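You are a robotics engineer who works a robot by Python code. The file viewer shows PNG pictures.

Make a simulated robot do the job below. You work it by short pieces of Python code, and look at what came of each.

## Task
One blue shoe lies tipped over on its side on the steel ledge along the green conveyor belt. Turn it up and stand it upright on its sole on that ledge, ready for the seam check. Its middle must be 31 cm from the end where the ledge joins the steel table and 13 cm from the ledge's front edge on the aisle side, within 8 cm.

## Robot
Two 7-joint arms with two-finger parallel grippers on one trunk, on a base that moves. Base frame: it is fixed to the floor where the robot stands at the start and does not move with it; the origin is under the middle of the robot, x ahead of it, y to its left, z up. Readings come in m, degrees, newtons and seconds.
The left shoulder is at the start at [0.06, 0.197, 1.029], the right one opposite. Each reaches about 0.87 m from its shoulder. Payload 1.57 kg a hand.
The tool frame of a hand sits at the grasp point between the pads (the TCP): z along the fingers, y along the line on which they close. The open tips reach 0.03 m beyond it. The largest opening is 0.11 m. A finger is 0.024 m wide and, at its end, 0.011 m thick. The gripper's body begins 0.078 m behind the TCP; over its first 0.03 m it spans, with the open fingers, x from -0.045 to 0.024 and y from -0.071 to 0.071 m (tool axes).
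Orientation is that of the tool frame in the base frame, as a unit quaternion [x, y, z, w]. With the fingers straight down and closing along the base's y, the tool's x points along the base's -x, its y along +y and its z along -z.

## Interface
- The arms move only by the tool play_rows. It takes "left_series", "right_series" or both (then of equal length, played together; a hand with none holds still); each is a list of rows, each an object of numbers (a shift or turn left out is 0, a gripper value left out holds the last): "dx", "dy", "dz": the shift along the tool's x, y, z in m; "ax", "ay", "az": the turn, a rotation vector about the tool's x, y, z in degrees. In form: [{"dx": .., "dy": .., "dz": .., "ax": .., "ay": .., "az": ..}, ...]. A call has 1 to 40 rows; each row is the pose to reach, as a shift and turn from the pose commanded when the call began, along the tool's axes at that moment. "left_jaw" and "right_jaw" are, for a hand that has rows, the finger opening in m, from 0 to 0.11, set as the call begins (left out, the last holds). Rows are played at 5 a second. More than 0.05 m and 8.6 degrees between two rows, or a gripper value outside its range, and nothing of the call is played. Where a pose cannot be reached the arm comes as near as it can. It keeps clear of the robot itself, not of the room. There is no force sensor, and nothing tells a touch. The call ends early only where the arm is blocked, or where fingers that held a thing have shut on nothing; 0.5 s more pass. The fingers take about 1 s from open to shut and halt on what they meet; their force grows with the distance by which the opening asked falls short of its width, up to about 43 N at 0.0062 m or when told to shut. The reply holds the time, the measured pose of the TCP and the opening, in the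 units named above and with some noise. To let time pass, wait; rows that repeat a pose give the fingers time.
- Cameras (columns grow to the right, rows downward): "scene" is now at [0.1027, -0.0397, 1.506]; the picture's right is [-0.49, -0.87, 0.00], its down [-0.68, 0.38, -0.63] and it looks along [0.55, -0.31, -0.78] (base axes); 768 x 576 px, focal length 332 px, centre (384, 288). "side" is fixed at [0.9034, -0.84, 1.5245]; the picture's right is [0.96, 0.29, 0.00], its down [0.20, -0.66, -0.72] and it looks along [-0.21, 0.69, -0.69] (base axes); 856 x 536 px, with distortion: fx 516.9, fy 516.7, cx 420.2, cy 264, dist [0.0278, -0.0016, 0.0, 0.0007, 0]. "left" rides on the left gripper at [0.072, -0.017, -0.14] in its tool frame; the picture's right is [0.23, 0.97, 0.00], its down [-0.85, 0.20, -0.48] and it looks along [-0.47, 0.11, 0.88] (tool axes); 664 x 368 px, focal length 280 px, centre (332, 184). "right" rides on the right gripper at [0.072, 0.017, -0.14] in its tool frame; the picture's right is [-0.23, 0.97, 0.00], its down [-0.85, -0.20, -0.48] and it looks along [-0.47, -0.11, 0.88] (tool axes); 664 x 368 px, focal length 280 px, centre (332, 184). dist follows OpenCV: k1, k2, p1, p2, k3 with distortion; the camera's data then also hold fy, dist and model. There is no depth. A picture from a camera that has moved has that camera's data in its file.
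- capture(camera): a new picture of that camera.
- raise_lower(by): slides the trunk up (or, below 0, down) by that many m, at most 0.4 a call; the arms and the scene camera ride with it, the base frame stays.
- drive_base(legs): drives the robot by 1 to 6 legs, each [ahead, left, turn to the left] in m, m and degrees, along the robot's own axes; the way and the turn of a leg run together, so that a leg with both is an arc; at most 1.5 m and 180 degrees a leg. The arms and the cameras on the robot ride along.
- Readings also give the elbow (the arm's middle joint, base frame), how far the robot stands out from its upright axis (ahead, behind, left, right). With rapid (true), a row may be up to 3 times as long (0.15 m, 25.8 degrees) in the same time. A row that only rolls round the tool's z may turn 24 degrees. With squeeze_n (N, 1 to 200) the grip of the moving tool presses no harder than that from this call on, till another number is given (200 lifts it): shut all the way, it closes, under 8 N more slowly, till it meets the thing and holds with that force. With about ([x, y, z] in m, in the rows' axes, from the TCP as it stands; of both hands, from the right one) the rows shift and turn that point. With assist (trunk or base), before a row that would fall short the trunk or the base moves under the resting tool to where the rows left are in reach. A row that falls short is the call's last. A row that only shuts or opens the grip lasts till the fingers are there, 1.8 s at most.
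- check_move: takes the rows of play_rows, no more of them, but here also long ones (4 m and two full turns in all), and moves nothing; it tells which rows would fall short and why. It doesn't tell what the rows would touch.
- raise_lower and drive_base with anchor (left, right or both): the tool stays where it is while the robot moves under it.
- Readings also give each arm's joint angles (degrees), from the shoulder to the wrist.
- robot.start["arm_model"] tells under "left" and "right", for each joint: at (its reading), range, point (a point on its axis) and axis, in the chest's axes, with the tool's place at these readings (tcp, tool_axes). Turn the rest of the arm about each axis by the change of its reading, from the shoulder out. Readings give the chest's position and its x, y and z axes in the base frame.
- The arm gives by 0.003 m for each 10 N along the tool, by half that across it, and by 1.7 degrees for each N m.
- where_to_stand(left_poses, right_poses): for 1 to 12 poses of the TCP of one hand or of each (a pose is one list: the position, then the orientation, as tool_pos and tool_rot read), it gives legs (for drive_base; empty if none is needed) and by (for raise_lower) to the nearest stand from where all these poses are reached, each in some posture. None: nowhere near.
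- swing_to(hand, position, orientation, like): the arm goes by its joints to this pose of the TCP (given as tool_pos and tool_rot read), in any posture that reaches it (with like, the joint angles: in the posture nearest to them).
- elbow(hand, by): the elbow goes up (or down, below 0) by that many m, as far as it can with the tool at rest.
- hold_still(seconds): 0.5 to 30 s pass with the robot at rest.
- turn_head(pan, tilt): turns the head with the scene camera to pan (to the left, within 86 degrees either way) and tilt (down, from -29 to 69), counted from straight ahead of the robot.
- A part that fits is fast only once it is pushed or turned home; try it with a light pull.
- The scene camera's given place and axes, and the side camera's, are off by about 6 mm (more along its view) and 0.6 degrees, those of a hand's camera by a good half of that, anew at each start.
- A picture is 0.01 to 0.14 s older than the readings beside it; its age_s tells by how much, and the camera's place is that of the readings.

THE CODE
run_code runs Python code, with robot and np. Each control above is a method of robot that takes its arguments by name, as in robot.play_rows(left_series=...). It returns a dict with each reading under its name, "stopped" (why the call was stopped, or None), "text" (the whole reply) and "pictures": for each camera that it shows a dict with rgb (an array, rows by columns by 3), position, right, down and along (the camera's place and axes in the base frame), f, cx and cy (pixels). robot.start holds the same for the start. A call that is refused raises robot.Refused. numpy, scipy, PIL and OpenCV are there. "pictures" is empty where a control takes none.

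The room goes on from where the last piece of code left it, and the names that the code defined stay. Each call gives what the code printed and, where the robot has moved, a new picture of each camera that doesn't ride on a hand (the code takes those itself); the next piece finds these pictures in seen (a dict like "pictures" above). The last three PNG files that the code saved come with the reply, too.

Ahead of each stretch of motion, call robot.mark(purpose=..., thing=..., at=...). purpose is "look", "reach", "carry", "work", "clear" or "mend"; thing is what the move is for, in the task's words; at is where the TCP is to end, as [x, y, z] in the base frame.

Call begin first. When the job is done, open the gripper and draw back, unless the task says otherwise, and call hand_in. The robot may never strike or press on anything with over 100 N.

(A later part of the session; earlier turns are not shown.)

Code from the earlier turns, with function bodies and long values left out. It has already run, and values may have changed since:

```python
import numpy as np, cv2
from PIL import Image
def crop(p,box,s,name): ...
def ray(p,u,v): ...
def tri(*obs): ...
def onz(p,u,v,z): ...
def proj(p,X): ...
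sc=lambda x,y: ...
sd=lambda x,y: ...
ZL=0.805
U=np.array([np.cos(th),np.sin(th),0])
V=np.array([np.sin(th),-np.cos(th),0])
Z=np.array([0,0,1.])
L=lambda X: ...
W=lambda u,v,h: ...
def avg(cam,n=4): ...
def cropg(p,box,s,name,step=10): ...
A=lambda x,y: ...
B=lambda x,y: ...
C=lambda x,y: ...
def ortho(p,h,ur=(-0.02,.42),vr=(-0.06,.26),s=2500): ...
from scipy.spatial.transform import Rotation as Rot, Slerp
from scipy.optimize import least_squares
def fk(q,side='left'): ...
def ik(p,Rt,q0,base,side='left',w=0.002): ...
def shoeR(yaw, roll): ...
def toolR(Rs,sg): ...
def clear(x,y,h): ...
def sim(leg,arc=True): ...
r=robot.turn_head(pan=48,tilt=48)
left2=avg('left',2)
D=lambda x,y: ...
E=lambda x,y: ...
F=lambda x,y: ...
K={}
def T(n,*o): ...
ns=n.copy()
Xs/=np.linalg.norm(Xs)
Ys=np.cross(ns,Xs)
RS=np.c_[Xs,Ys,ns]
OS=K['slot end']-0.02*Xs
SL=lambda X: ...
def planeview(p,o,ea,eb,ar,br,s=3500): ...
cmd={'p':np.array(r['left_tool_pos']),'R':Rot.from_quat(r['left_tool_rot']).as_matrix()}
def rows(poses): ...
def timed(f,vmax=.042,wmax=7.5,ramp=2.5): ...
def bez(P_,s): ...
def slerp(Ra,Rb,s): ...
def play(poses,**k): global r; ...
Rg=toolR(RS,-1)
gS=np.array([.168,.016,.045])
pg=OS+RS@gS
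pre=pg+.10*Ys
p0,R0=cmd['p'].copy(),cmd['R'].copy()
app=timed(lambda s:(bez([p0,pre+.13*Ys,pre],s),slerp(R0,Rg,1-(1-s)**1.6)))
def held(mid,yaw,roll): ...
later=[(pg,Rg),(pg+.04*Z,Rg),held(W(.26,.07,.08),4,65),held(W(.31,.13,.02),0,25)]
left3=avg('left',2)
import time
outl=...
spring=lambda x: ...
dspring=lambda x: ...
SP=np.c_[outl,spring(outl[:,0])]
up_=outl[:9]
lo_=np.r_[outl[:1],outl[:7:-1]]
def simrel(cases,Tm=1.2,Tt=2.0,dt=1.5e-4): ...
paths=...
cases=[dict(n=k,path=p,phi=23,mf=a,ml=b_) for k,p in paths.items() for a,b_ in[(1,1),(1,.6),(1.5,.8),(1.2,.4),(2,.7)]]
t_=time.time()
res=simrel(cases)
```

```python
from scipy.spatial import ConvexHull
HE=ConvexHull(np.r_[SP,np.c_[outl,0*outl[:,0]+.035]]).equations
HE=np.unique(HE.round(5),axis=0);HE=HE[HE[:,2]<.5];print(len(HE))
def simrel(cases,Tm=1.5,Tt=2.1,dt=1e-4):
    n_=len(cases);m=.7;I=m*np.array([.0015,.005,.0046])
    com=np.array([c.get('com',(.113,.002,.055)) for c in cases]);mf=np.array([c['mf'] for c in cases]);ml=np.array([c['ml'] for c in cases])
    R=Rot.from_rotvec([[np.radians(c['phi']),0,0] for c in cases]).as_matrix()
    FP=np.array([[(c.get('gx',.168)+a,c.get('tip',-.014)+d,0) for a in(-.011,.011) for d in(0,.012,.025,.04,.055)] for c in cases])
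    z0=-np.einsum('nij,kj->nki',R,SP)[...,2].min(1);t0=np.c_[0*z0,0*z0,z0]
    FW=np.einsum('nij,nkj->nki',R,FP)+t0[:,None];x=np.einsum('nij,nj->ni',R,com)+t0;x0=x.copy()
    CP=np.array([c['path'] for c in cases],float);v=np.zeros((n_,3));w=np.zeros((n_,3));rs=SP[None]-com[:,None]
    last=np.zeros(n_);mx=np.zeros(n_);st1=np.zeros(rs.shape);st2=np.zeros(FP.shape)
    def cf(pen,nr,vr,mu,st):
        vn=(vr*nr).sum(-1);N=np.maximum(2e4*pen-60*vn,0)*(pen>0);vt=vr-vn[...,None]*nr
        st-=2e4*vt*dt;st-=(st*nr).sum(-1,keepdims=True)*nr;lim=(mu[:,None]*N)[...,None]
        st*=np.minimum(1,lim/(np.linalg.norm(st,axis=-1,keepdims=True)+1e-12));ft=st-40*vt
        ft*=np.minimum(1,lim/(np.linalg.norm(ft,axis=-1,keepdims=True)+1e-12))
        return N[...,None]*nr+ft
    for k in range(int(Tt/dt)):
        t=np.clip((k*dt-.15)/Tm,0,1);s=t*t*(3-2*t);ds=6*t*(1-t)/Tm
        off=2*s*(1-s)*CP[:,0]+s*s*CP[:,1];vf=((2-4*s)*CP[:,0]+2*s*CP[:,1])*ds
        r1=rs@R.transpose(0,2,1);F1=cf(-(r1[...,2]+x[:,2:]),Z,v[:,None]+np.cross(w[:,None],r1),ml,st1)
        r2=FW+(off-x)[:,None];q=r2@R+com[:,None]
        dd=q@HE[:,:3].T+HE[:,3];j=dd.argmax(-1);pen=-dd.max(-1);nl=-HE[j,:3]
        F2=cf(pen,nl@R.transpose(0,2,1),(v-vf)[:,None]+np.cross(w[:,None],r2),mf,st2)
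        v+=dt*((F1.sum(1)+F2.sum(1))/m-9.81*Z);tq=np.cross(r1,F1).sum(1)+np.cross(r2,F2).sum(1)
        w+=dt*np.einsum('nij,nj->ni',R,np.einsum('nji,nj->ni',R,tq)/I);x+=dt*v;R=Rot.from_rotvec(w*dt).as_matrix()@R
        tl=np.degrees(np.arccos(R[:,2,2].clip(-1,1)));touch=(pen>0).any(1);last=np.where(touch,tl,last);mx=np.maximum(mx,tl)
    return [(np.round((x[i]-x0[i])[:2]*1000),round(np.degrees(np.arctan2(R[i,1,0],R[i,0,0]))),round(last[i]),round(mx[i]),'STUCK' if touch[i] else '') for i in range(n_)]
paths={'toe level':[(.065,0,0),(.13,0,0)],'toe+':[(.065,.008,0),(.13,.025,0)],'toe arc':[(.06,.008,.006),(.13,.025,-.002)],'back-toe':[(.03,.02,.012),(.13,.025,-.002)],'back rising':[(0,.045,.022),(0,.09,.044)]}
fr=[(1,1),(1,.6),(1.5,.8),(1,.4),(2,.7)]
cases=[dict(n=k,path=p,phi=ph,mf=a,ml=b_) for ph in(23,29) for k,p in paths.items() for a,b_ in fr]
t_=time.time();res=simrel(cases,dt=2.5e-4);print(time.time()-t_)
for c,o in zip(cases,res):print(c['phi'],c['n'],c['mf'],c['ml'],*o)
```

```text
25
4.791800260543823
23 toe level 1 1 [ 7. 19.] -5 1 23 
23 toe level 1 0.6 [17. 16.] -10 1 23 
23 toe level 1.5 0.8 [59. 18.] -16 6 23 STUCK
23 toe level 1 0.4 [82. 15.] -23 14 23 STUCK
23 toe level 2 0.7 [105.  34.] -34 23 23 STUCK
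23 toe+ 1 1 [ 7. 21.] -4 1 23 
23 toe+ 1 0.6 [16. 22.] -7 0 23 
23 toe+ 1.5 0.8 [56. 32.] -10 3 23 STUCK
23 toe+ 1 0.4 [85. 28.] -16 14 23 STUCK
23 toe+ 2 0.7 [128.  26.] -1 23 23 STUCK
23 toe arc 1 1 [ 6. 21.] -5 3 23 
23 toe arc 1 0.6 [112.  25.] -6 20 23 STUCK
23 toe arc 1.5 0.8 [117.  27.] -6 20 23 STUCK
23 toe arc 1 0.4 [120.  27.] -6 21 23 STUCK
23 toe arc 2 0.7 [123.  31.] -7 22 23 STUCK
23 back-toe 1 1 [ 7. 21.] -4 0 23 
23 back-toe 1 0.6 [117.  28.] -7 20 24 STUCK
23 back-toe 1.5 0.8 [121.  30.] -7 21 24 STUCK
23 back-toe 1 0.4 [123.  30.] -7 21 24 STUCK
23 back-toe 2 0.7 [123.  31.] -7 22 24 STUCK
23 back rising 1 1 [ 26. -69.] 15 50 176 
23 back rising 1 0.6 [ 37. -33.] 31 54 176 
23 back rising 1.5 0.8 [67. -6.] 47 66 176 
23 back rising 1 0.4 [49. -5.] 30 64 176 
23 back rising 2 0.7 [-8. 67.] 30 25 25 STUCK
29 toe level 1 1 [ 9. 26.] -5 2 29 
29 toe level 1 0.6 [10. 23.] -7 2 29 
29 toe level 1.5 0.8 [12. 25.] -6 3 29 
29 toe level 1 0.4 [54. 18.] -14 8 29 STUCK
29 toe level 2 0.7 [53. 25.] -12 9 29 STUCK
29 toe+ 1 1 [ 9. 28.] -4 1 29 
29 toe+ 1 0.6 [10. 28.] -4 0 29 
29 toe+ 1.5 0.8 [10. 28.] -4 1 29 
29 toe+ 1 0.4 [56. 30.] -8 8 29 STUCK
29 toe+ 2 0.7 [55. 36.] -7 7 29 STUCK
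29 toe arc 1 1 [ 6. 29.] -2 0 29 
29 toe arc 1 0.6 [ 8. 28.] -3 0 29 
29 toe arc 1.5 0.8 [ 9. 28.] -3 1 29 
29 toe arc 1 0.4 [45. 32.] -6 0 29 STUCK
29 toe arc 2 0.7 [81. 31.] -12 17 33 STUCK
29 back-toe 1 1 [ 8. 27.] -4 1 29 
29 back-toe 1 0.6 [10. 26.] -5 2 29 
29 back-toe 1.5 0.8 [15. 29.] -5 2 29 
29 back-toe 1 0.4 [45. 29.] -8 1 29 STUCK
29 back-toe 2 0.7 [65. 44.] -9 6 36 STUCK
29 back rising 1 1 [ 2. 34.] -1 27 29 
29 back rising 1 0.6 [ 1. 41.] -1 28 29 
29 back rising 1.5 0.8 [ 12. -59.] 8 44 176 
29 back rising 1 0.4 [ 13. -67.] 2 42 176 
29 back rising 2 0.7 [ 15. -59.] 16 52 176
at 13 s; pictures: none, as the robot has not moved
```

```python
def meas(n=6):
    rs=[robot.capture(camera='left') for i in range(n)]
    if 'left_tool_pos' in rs[0]:
        return np.mean([q['left_tool_pos'] for q in rs],0),Rot.from_quat([q['left_tool_rot'] for q in rs]).mean().as_matrix()
    return np.array(r['left_tool_pos']),Rot.from_quat(r['left_tool_rot']).as_matrix()
pm,Rm=meas();print(SL(pm),SL(cmd['p']));cmd['p']=pm
gS=np.array([.168,.016,.0475]);pg=OS+RS@gS
p0=cmd['p'].copy()
dn=timed(lambda s:(bez([p0,pg+.08*Ys,pg+.05*Ys,pg],s),Rg),vmax=.022,ramp=2)
robot.mark(purpose="reach",thing="blue shoe lying on its side on the ledge",at=pg.tolist())
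play(dn)
left4=robot.capture(camera='left')['pictures']['left']
if not r['stopped']:
    play([(pg,Rg)],left_jaw=0.0)
left5=avg('left',2)
Image.fromarray(left4['rgb']).resize((1328,736),Image.LANCZOS).save('a.png');Image.fromarray(left5['rgb']).resize((1328,736),Image.LANCZOS).save('b.png')
```

```text
[0.1681 0.1175 0.042 ] [0.168 0.116 0.045]
stopped None t 14.4 tcp [0.2389 0.0704 0.0581] err [ 0.      0.0004 -0.0007] [ 0.0311 -0.0002  0.0882] w 0.1102 [29.1, 45.5, -21.1, 76.5, 5.2, 65.5, 35.5]
stopped None t 15.7 tcp [0.2408 0.0702 0.0588] err [0.0019 0.0003 0.    ] [ 0.2846  0.0351 -0.2734] w 0.0861 [29.2, 45.3, -21.0, 76.6, 5.4, 65.4, 35.5]
at 16 s; pictures: scene, side, a.png, b.png
```

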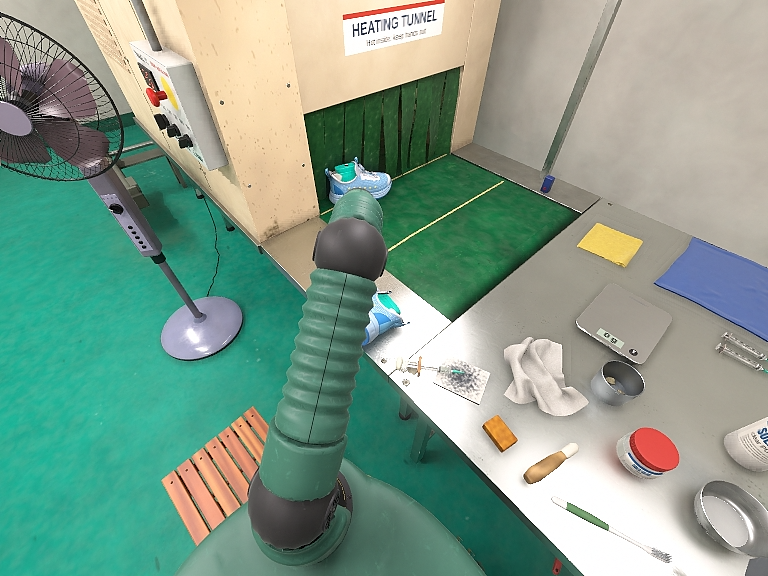

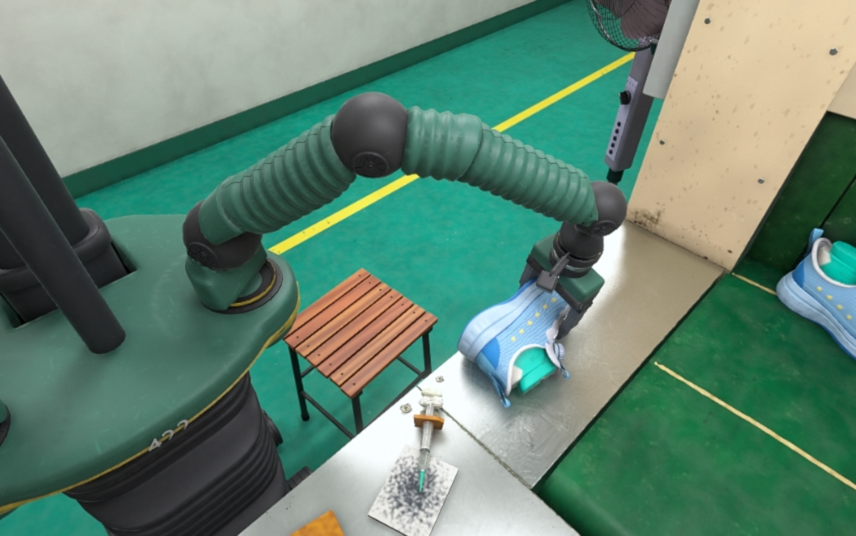

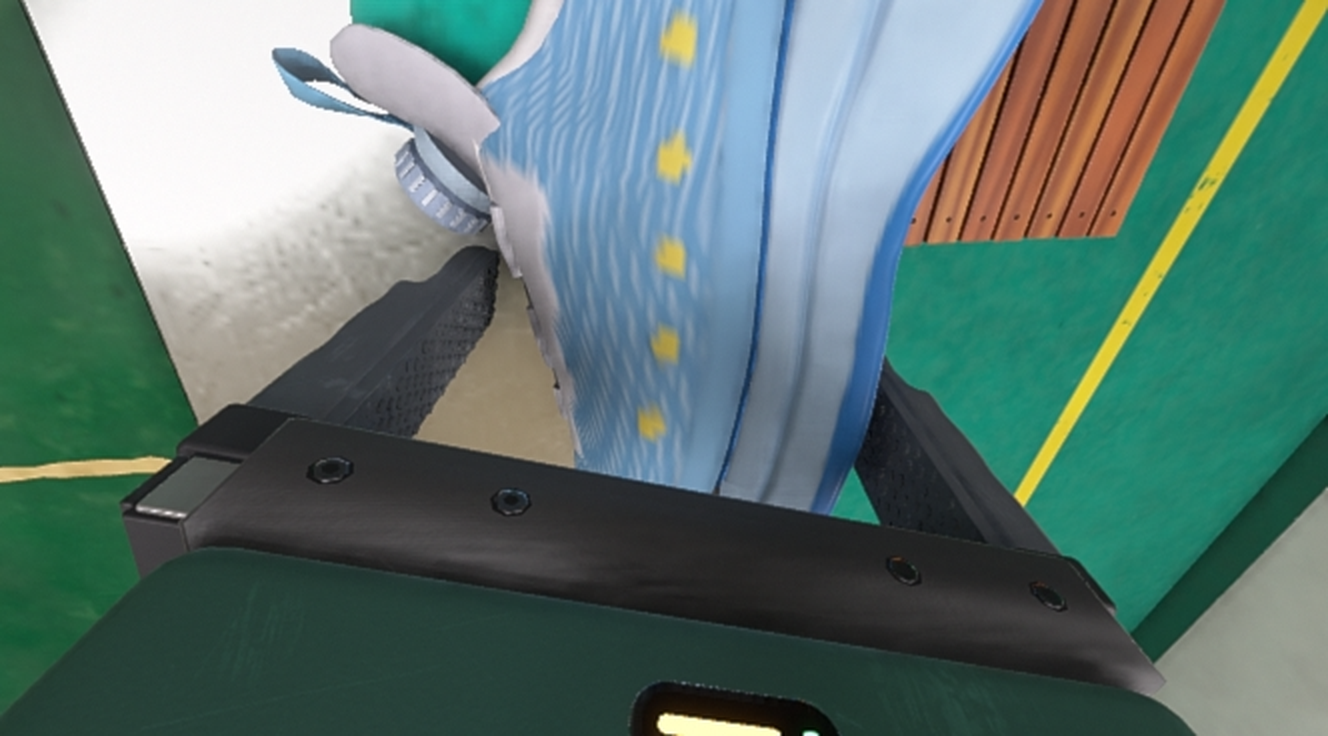

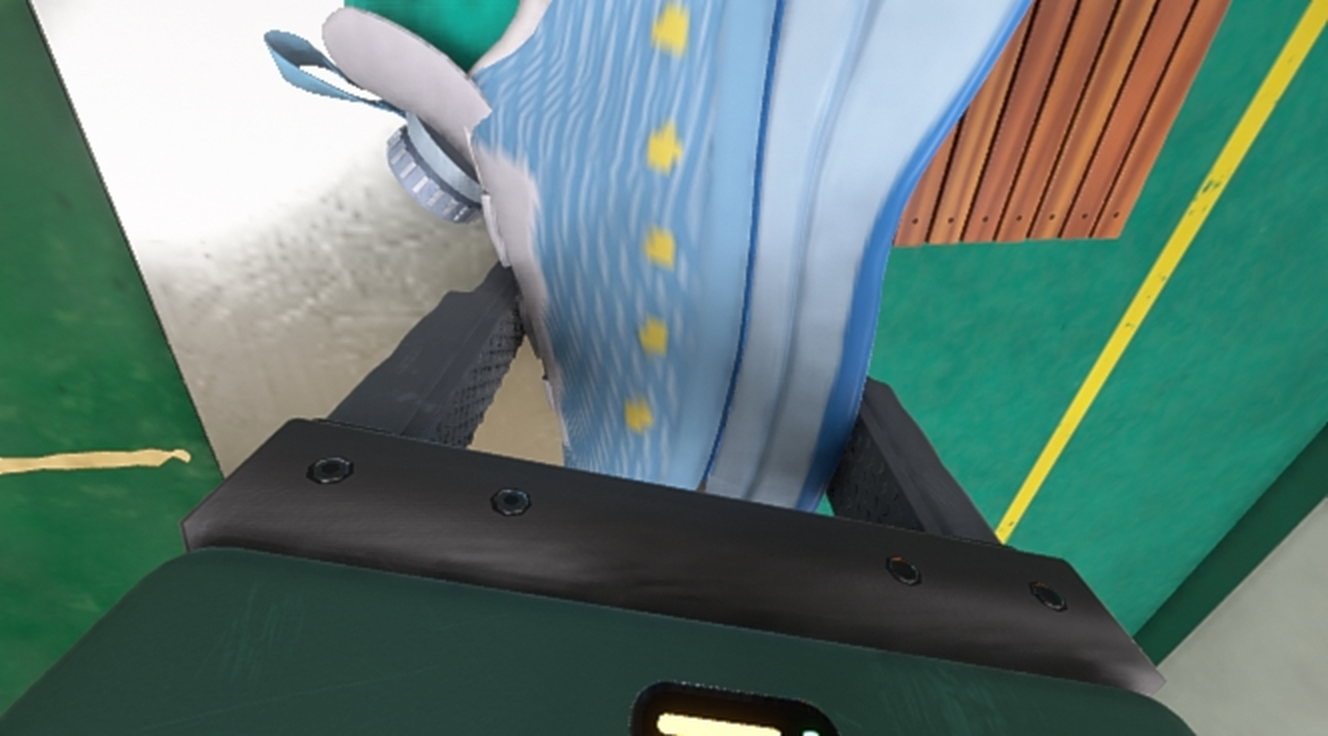

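```python
BODY=np.r_[SP,np.c_[outl,0*outl[:,0]+.035],[[.04,-.017,.137],[.11,-.017,.137],[.115,-.005,.157],[.005,-.008,.138]]]
gS=np.array([.170,.016,.0445])
comS=np.array([.115,0,.055])
Rend=shoeR(2,29);c_0=L(pg+RS@(comS-gS))
def pose_for(Rs,u,v,clr):
    hmin=((BODY-comS)@Rs.T)[:,2].min();c=W(u,v,clr-hmin)
    return c+Rs@(gS-comS),toolR(Rs,-1)
clr0=c_0[2]+((BODY-comS)@RS.T)[:,2].min();print(c_0,clr0)
uE,vE=.288,.13+.047-(.047*np.cos(np.radians(29))-.055*np.sin(np.radians(29)))
def carry(s):
    u,v,clr,k=bez([(c_0[0],c_0[1],clr0,0),(c_0[0],c_0[1]+.005,clr0+.05,0),(uE-.02,vE-.02,.035,.75),(uE,vE,.018,1)],s)
    return pose_for(slerp(RS,Rend,k),u,v,clr)
seg1=timed(lambda s:carry(.3*s),vmax=.016,wmax=5,ramp=2);print(len(seg1),[L(p).round(3) for p,_ in seg1])
place=pose_for(Rend,uE,vE,0)
robot.mark(purpose="carry",thing="blue shoe, to stand upright on its sole on the ledge",at=place[0].tolist())
play(seg1)
left6=avg('left',2);Image.fromarray(left6['rgb']).resize((1328,736),Image.LANCZOS).save('a.png')
cropg(avg('side',2),(440,200,680,430),4,'b.png',20);
```

```text
[0.1841 0.0699 0.0391] -0.002173322676879967
6 [array([0.239, 0.07 , 0.062]), array([0.241, 0.072, 0.071]), array([0.246, 0.076, 0.081]), array([0.252, 0.08 , 0.088]), array([0.256, 0.083, 0.091]), array([0.258, 0.084, 0.092])]
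stopped None t 17.5 tcp [0.2599 0.0859 0.0919] err [ 0.0019  0.0021 -0.0006] [-0.1555 -0.2577  0.0577] w 0.0857 [35.3, 40.0, -17.9, 77.5, 12.1, 61.8, 29.3]
at 17 s; pictures: scene, side, a.png, b.png
```

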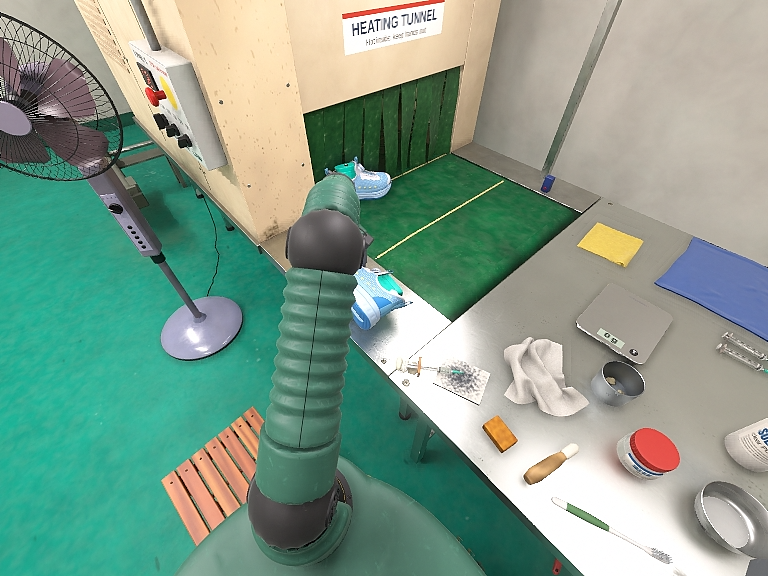

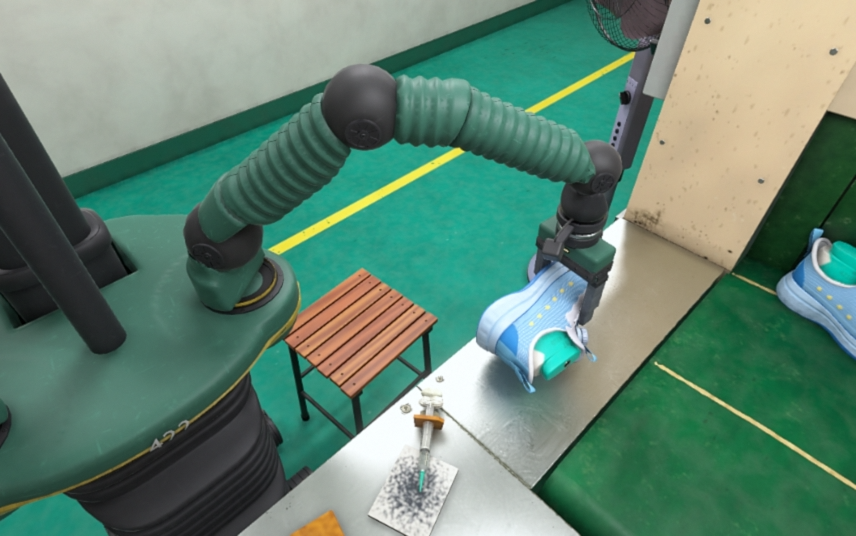

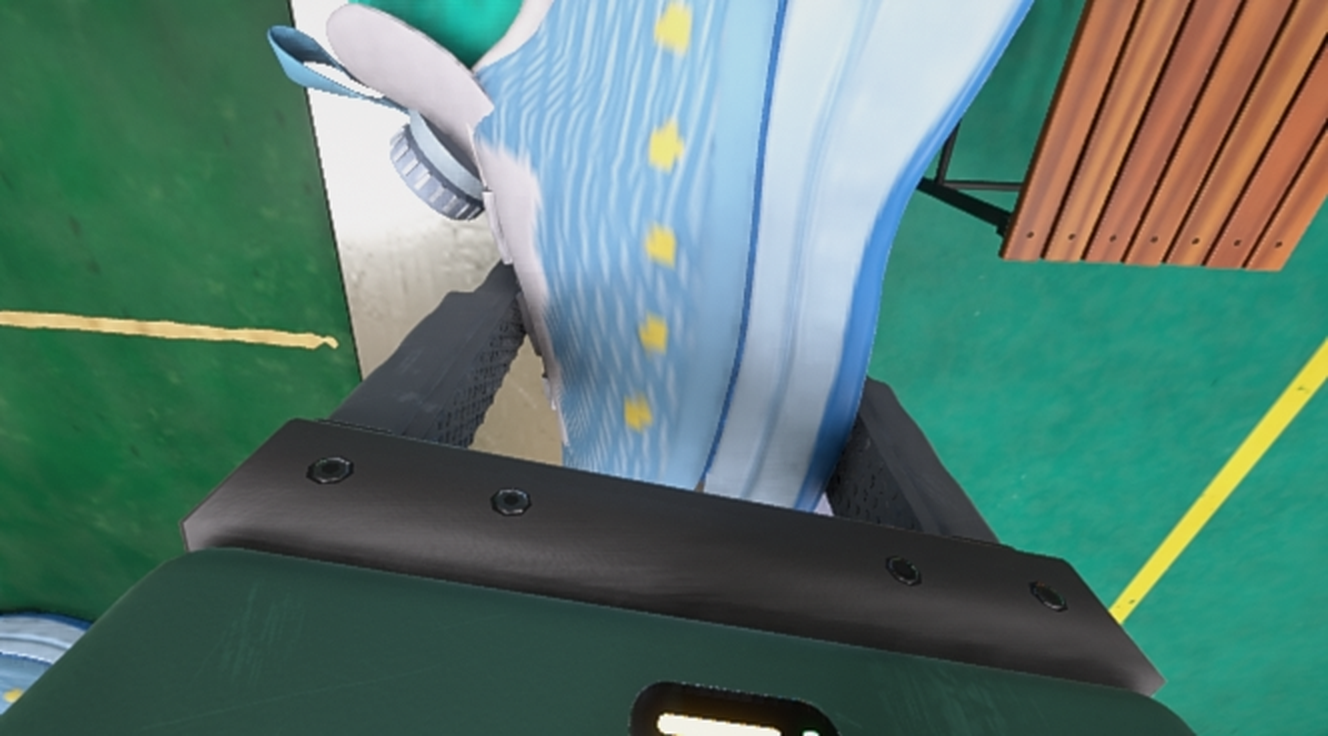

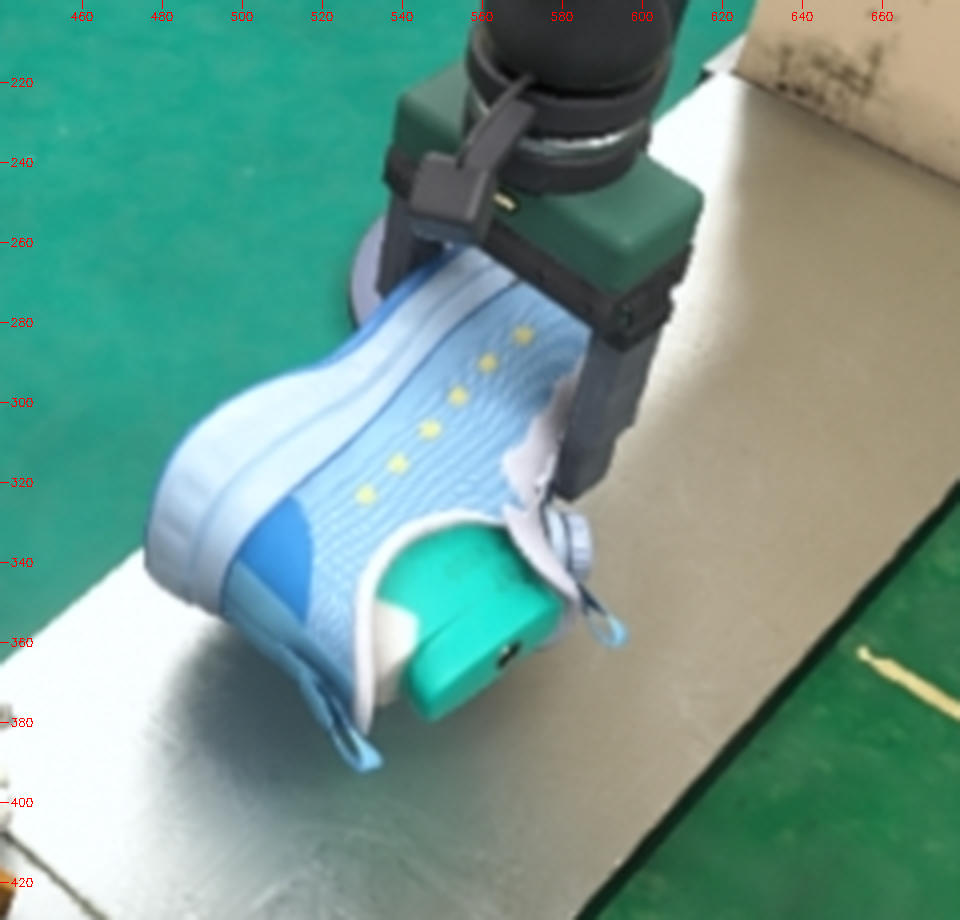

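```python
seg2=timed(lambda s:carry(.3+.7*s),vmax=.025,wmax=6.5,ramp=2.5);print(len(seg2))
play(seg2)
left7=avg('left',2);Image.fromarray(left7['rgb']).resize((1328,736),Image.LANCZOS).save('a.png')
side7=avg('side',3);scene7=avg('scene',3)
cropg(side7,(520,230,690,390),6,'b.png',10);cropg(scene7,(290,195,420,315),8,'c.png',10);
```

```text
12
stopped None t 20.4 tcp [0.3453 0.1471 0.0846] err [ 0.0016  0.0017 -0.0033] [-0.2716  0.0343 -0.0423] w 0.0854 [77.2, 53.0, 16.9, 80.2, 67.6, 47.2, -30.0]
at 20 s; pictures: scene, side, a.png, b.png, c.png
```

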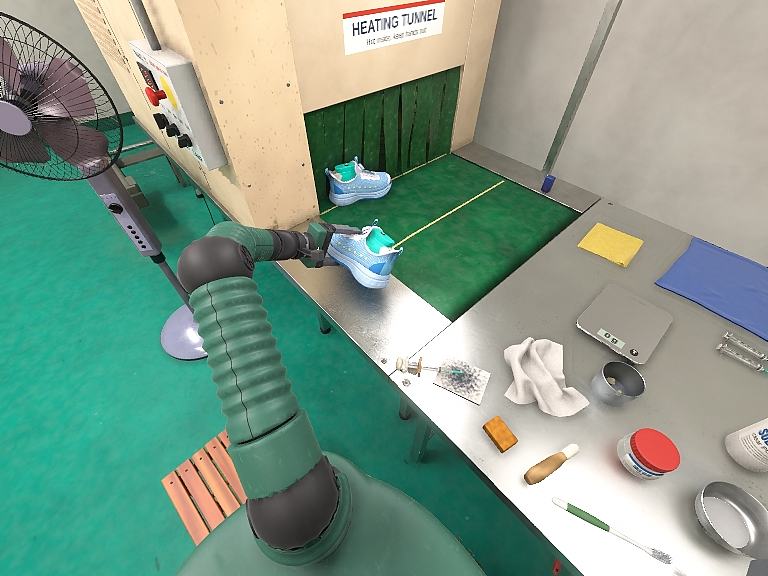

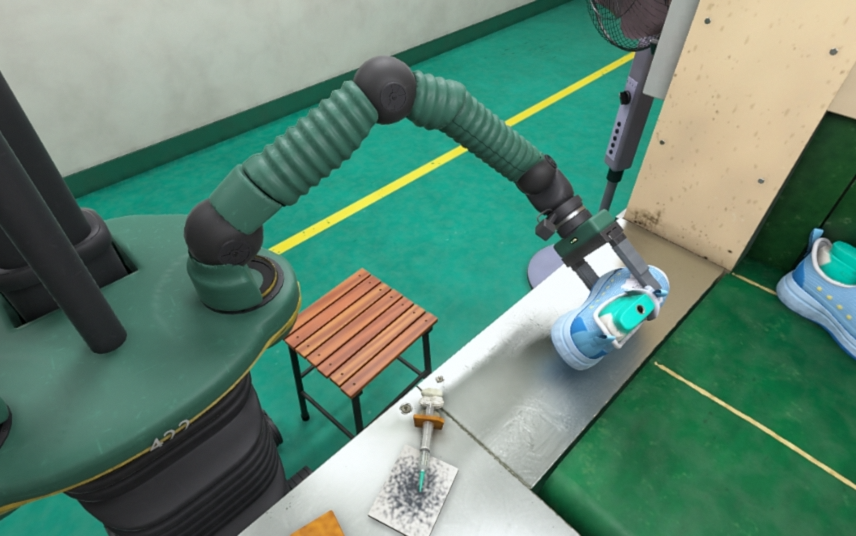

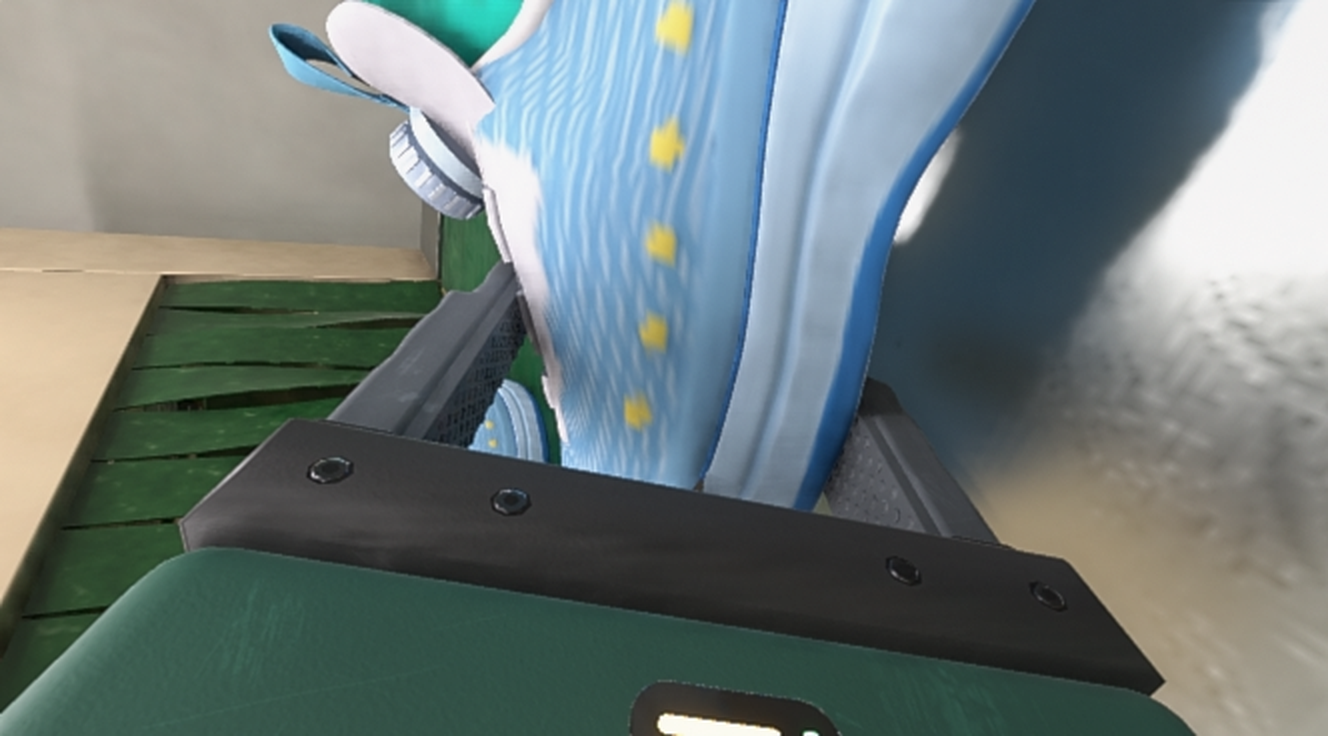

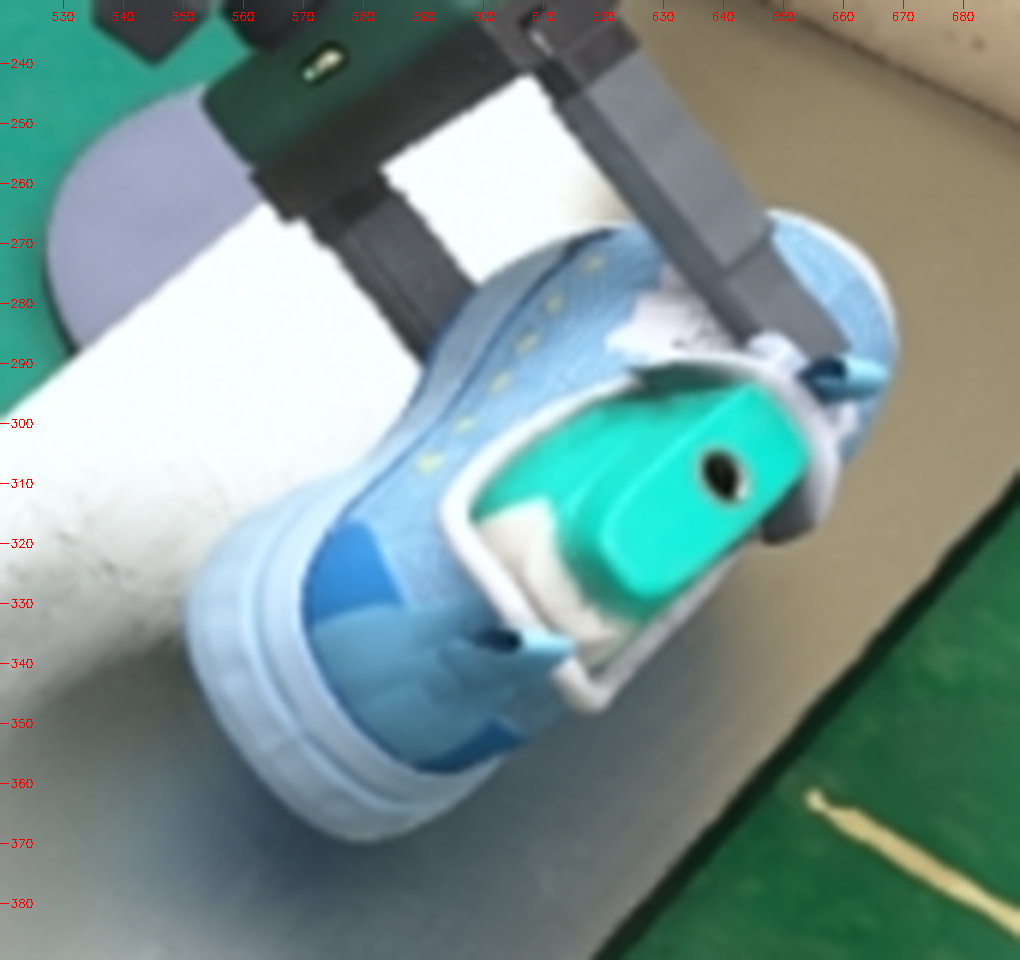

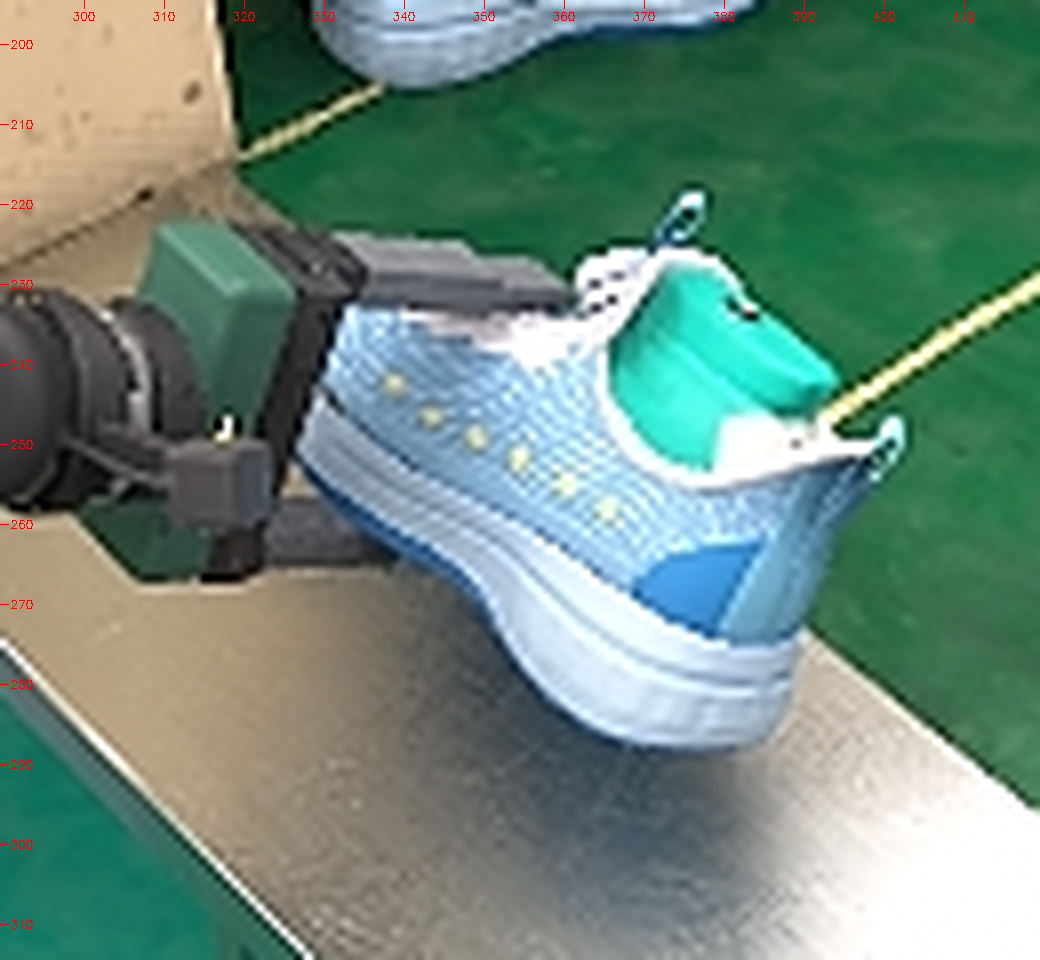

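```python
h2=lambda p,x,y:(p,x/2-.5,y/2-.5)
names=['dot0','dot1','dot2','dot3','dot4','dot5','heel tab','tongue tab']
M={k:SL(K[k]) for k in names}
for k,a,b_,c_ in zip(names[1:6],[(658,52),(656,118),(654,176),(652,230),(644,282)],[(679,40),(673,158),(670,257),(664,346),(651,425)],[(534,530),(590,470),(642,412),(695,357),(757,308)]):
    X,e=tri(h2(left3,*a),h2(left4,*b_),A(*c_));print(k,M[k],SL(X),np.round(e,4))
def fit(obs,R0,t0):
    def f(x):
        R=Rot.from_rotvec(x[:3]).as_matrix()@R0
        return np.concatenate([(proj(p,R@M[k]+t0+x[3:])[0]-[u,v]) for k,(p,u,v) in obs])
    s=least_squares(f,np.zeros(6));R=Rot.from_rotvec(s.x[:3]).as_matrix()@R0;t=t0+s.x[3:]
    return R,t,np.sqrt(np.mean(s.fun**2))
def show(R,t,e=0):
    print('yaw %.1f pitch %.1f roll %.1f'%(np.degrees(np.arctan2(R[:,0]@V,R[:,0]@U)),np.degrees(np.arcsin(R[2,0])),np.degrees(np.arctan2(R[2,1],R[2,2]))),'mid',L(R@[.128,0,0]+t),'heel edge',L(R@[.055,-.044,0]+t),'ball edge',L(R@[.175,-.048,0]+t),round(e,2))
G=lambda x,y:(side7,520+x/6-.5,230+y/6-.5);H=lambda x,y:(scene7,290+x/8-.5,195+y/8-.5)
obs=list(zip(names,[G(*a) for a in[(429,462),(466,424),(499,384),(527,343),(555,302),(593,263),(566,650),(880,377)]]))+list(zip(names,[H(*a) for a in[(610,510),(566,484),(520,460),(476,436),(433,414),(394,383),(893,422),(696,196)]]))
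Rf,tf,e=fit(obs,Rend,W(.17,.13,.04));show(Rf,tf,e)
pm,Rm=meas();Rs_=np.c_[-Rm[:,0],-Rm[:,2],-Rm[:,1]];show(Rs_,pm-Rs_@gS);print('tcp',L(pm),'tcp in shoe',(pm-tf)@Rf)
print('lower tip outer',L(pm+Rm@[0,.0427+.011,.03]))
for k in names:
    o=[x for kk,x in obs if kk==k];print(k,(tri(*o)[0]-tf)@Rf,M[k])
```

```text
dot1 [0.0901 0.0341 0.0607] [0.0915 0.0315 0.0618] [0.001  0.0015 0.0017]
dot2 [0.1103 0.0366 0.0569] [0.1123 0.0332 0.0578] [0.0009 0.0016 0.0018]
dot3 [0.1297 0.0394 0.0529] [0.1322 0.0355 0.0539] [0.001  0.0015 0.002 ]
dot4 [0.1489 0.0421 0.0496] [0.1521 0.038  0.0503] [0.0007 0.0016 0.0021]
dot5 [0.1699 0.0435 0.0482] [0.1727 0.0409 0.0491] [0.0009 0.0014 0.002 ]
yaw 2.3 pitch 0.3 roll 33.8 mid [0.3023 0.1344 0.0434] heel edge [0.228  0.1679 0.0186] ball edge [0.3478 0.1761 0.0169] 0.6
yaw 2.0 pitch -0.1 roll 29.3 mid [0.3035 0.1378 0.038 ] heel edge [0.2292 0.1736 0.0166] ball edge [0.349  0.1813 0.0145] 0
tcp [0.3453 0.1471 0.0846] tcp in shoe [0.1716 0.0137 0.0401]
lower tip outer [0.3452 0.147  0.0231]
dot0 [0.0682 0.0336 0.0635] [0.0706 0.0319 0.0637]
dot1 [0.0887 0.0344 0.0604] [0.0901 0.0341 0.0607]
dot2 [0.1095 0.0362 0.0567] [0.1103 0.0366 0.0569]
dot3 [0.1287 0.0394 0.0541] [0.1297 0.0394 0.0529]
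dot4 [0.148  0.0425 0.0512] [0.1489 0.0421 0.0496]
dot5 [0.1685 0.0442 0.0509] [0.1699 0.0435 0.0482]
heel tab [ 0.0096 -0.0022  0.1337] [ 0.005  -0.      0.1381]
tongue tab [0.1173 0.0031 0.1557] [0.1144 0.004  0.1557]
at 20 s; pictures: none, as the robot has not moved
```

```python
Mo=dict(M)
f4={'dot1':(679,40),'dot2':(673,158),'dot3':(670,257),'dot4':(664,346),'dot5':(651,425),'tt':(274,49),'tong':(499,125),'lace':(519,276),'tongtop':(331,45)}
f3={'dot1':(658,52),'dot2':(656,118),'dot3':(654,176),'dot4':(652,230),'dot5':(644,282),'tt':(417,56),'tong':(555,100),'tongtop':(457,60)}
f7={'dot1':(674,26),'dot2':(666,146),'dot3':(660,244),'dot4':(653,333),'dot5':(638,412),'tt':(271,25),'tong':(494,106),'tongtop':(327,24)}
f5={'dot1':(670,30),'dot2':(663,149),'dot3':(659,247),'dot4':(653,337),'dot5':(638,416),'tt':(266,32),'tong':(490,111),'tongtop':(323,29)}
for k in f3:
    X,e=tri(h2(left3,*f3[k]),h2(left4,*f4[k]));
    if k in Mo: X=OS+RS@Mo[k]
    o,d=ray(*h2(left4,*f4[k]));M['L'+k]=SL(o+d*((X-o)@d));print(k,M['L'+k])
for p,ff in[(left5,f5),(left7,f7)]:
    R_,t_,e=fit([('L'+k,h2(p,*ff[k])) for k in ff],*( (RS,OS) if p is left5 else (Rf,tf)));show(R_,t_,e)
show(RS,OS)
# upright shoe on the belt as a check of the model's tilt (mirror image: right side dots)
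up=np.array([K['u heel tab'],K['u tongue tab']]+[K['udot%d'%i] for i in range(6)])
ex=up[1]-up[0];ex[2]=0;ex/=np.linalg.norm(ex);print(np.c_[(up-up[0])@ex+.005,(up-up[0])@np.cross(Z,ex),up[:,2]-ZL+.007])
def overlay(p,R,t,box,s,name):
    im=cropg(p,box,s,None)
    for pts,col in[(SP,(255,0,0)),(np.array([Mo[k] for k in names]),(255,0,255))]:
        q=(proj(p,pts@R.T+t)-box[:2]+.5)*s
        for a in q:cv2.circle(im,tuple(int(x) for x in a),3,col,-1)
        if pts is SP:cv2.polylines(im,[q.astype(np.int32)],True,col,1)
    Image.fromarray(im).save(name)
overlay(side7,Rf,tf,(520,230,690,390),6,'a.png');overlay(scene7,Rf,tf,(290,195,420,315),8,'b.png')
```

```text
dot1 [0.0913 0.0341 0.0633]
dot2 [0.1116 0.0367 0.0596]
dot3 [0.1309 0.0396 0.0556]
dot4 [0.1504 0.0425 0.0524]
dot5 [0.1711 0.044  0.0508]
tt [0.1138 0.004  0.1556]
tong [0.1153 0.0243 0.0974]
tongtop [0.1088 0.016  0.1363]
yaw 8.3 pitch 1.5 roll 101.1 mid [0.2082 0.0168 0.0508] heel edge [ 0.1384 -0.002   0.0057] ball edge [0.2573 0.0146 0.005 ] 0.26
yaw 3.3 pitch 1.0 roll 29.9 mid [0.3055 0.1367 0.0377] heel edge [0.2308 0.1706 0.0146] ball edge [0.3504 0.1809 0.0146] 0.34
yaw 7.6 pitch 2.0 roll 101.3 mid [0.2061 0.0154 0.051 ] heel edge [ 0.1364 -0.0026  0.0054] ball edge [0.2555 0.0125 0.0056] 0
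[[ 0.005   0.      0.1428]
 [ 0.1145 -0.      0.1598]
 [ 0.0677 -0.0319  0.0684]
 [ 0.0876 -0.0329  0.065 ]
 [ 0.107  -0.0355  0.0623]
 [ 0.1264 -0.0385  0.0588]
 [ 0.1451 -0.0428  0.0568]
 [ 0.166  -0.0427  0.0543]]
at 20 s; pictures: a.png, b.png
```

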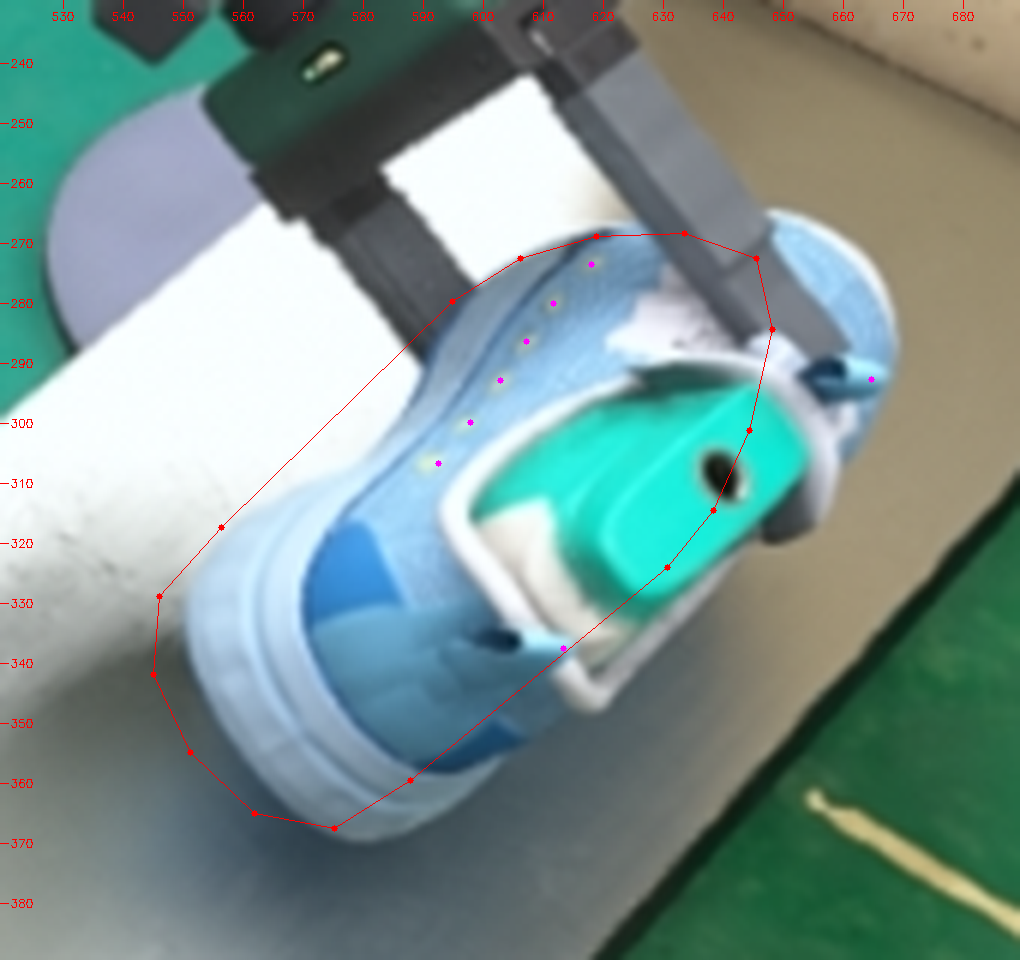

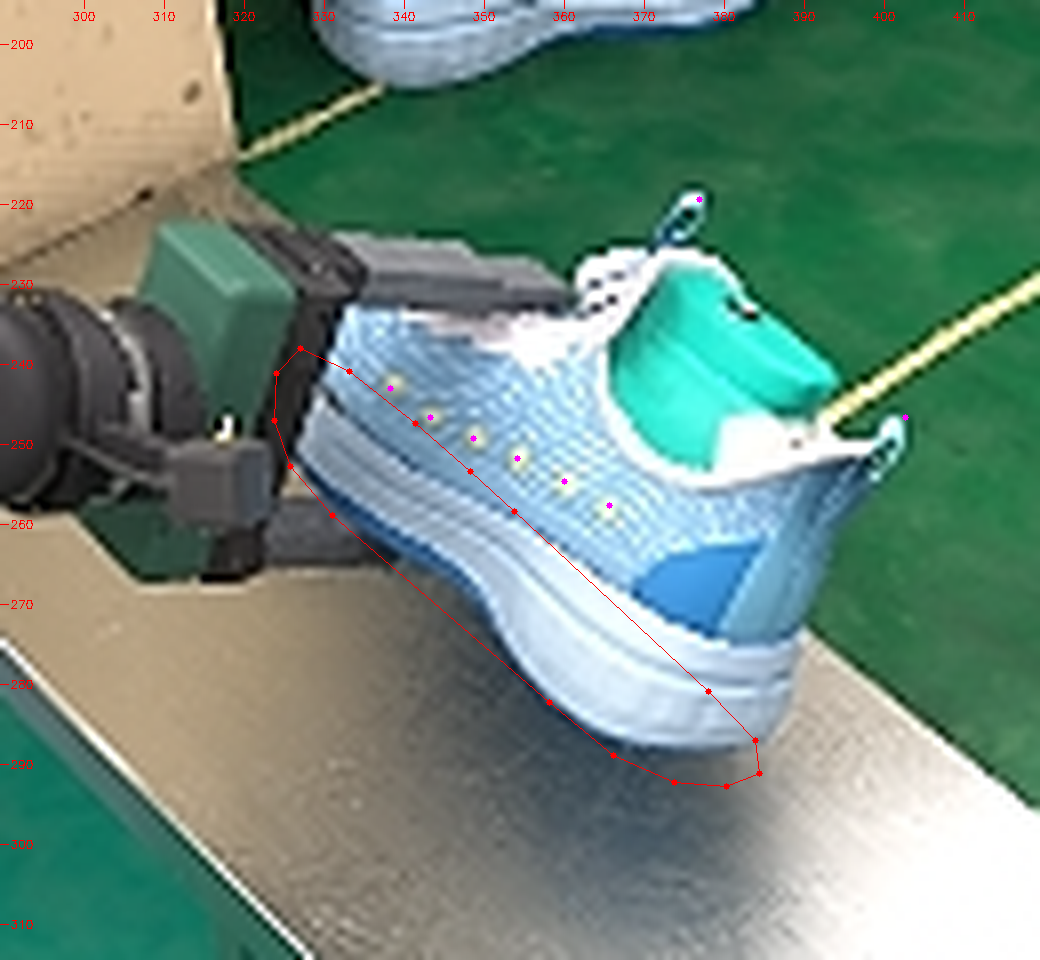

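```python
Rh,th_=R_,t_
def fingers(pm,Rm,w):
    out=[]
    for sg in(1,-1):
        for y in(w/2,w/2+.011):
            out.append(np.array([[-.012,sg*y,-.06],[-.012,sg*y,.03],[.012,sg*y,.03],[.012,sg*y,-.06]])@Rm.T+pm)
    return out
def overlay(p,R,t,box,s,name,fg=None):
    im=cropg(p,box,s,None)
    Q=lambda X:((proj(p,X)-box[:2]+.5)*s).astype(np.int32)
    cv2.polylines(im,[Q(SP@R.T+t)],True,(255,0,0),1)
    for a in Q(np.array([Mo[k] for k in names])@R.T+t):cv2.circle(im,tuple(int(x) for x in a),3,(255,0,255),-1)
    for f_ in fg or []:cv2.polylines(im,[Q(f_)],False,(255,255,0),1)
    Image.fromarray(im).save(name)
fg=fingers(pm,Rm,.0854)
overlay(side7,Rh,th_,(520,230,690,390),6,'a.png',fg);overlay(scene7,Rh,th_,(290,195,420,315),8,'b.png',fg);overlay(left7,Rh,th_,(0,0,664,368),2,'c.png',fg)
X,e=tri(h2(left2,1259,338),h2(left3,312,348),h2(left5,186,457),h2(left6,333,342));print(L(X),e)
```

```text
[ 0.3311  0.2471 -0.0128] [np.float64(0.0026188905671655854), np.float64(0.0014101710544695428), np.float64(0.0014527821870712102), np.float64(0.0017002226713509205)]
at 20 s; pictures: a.png, b.png, c.png
```

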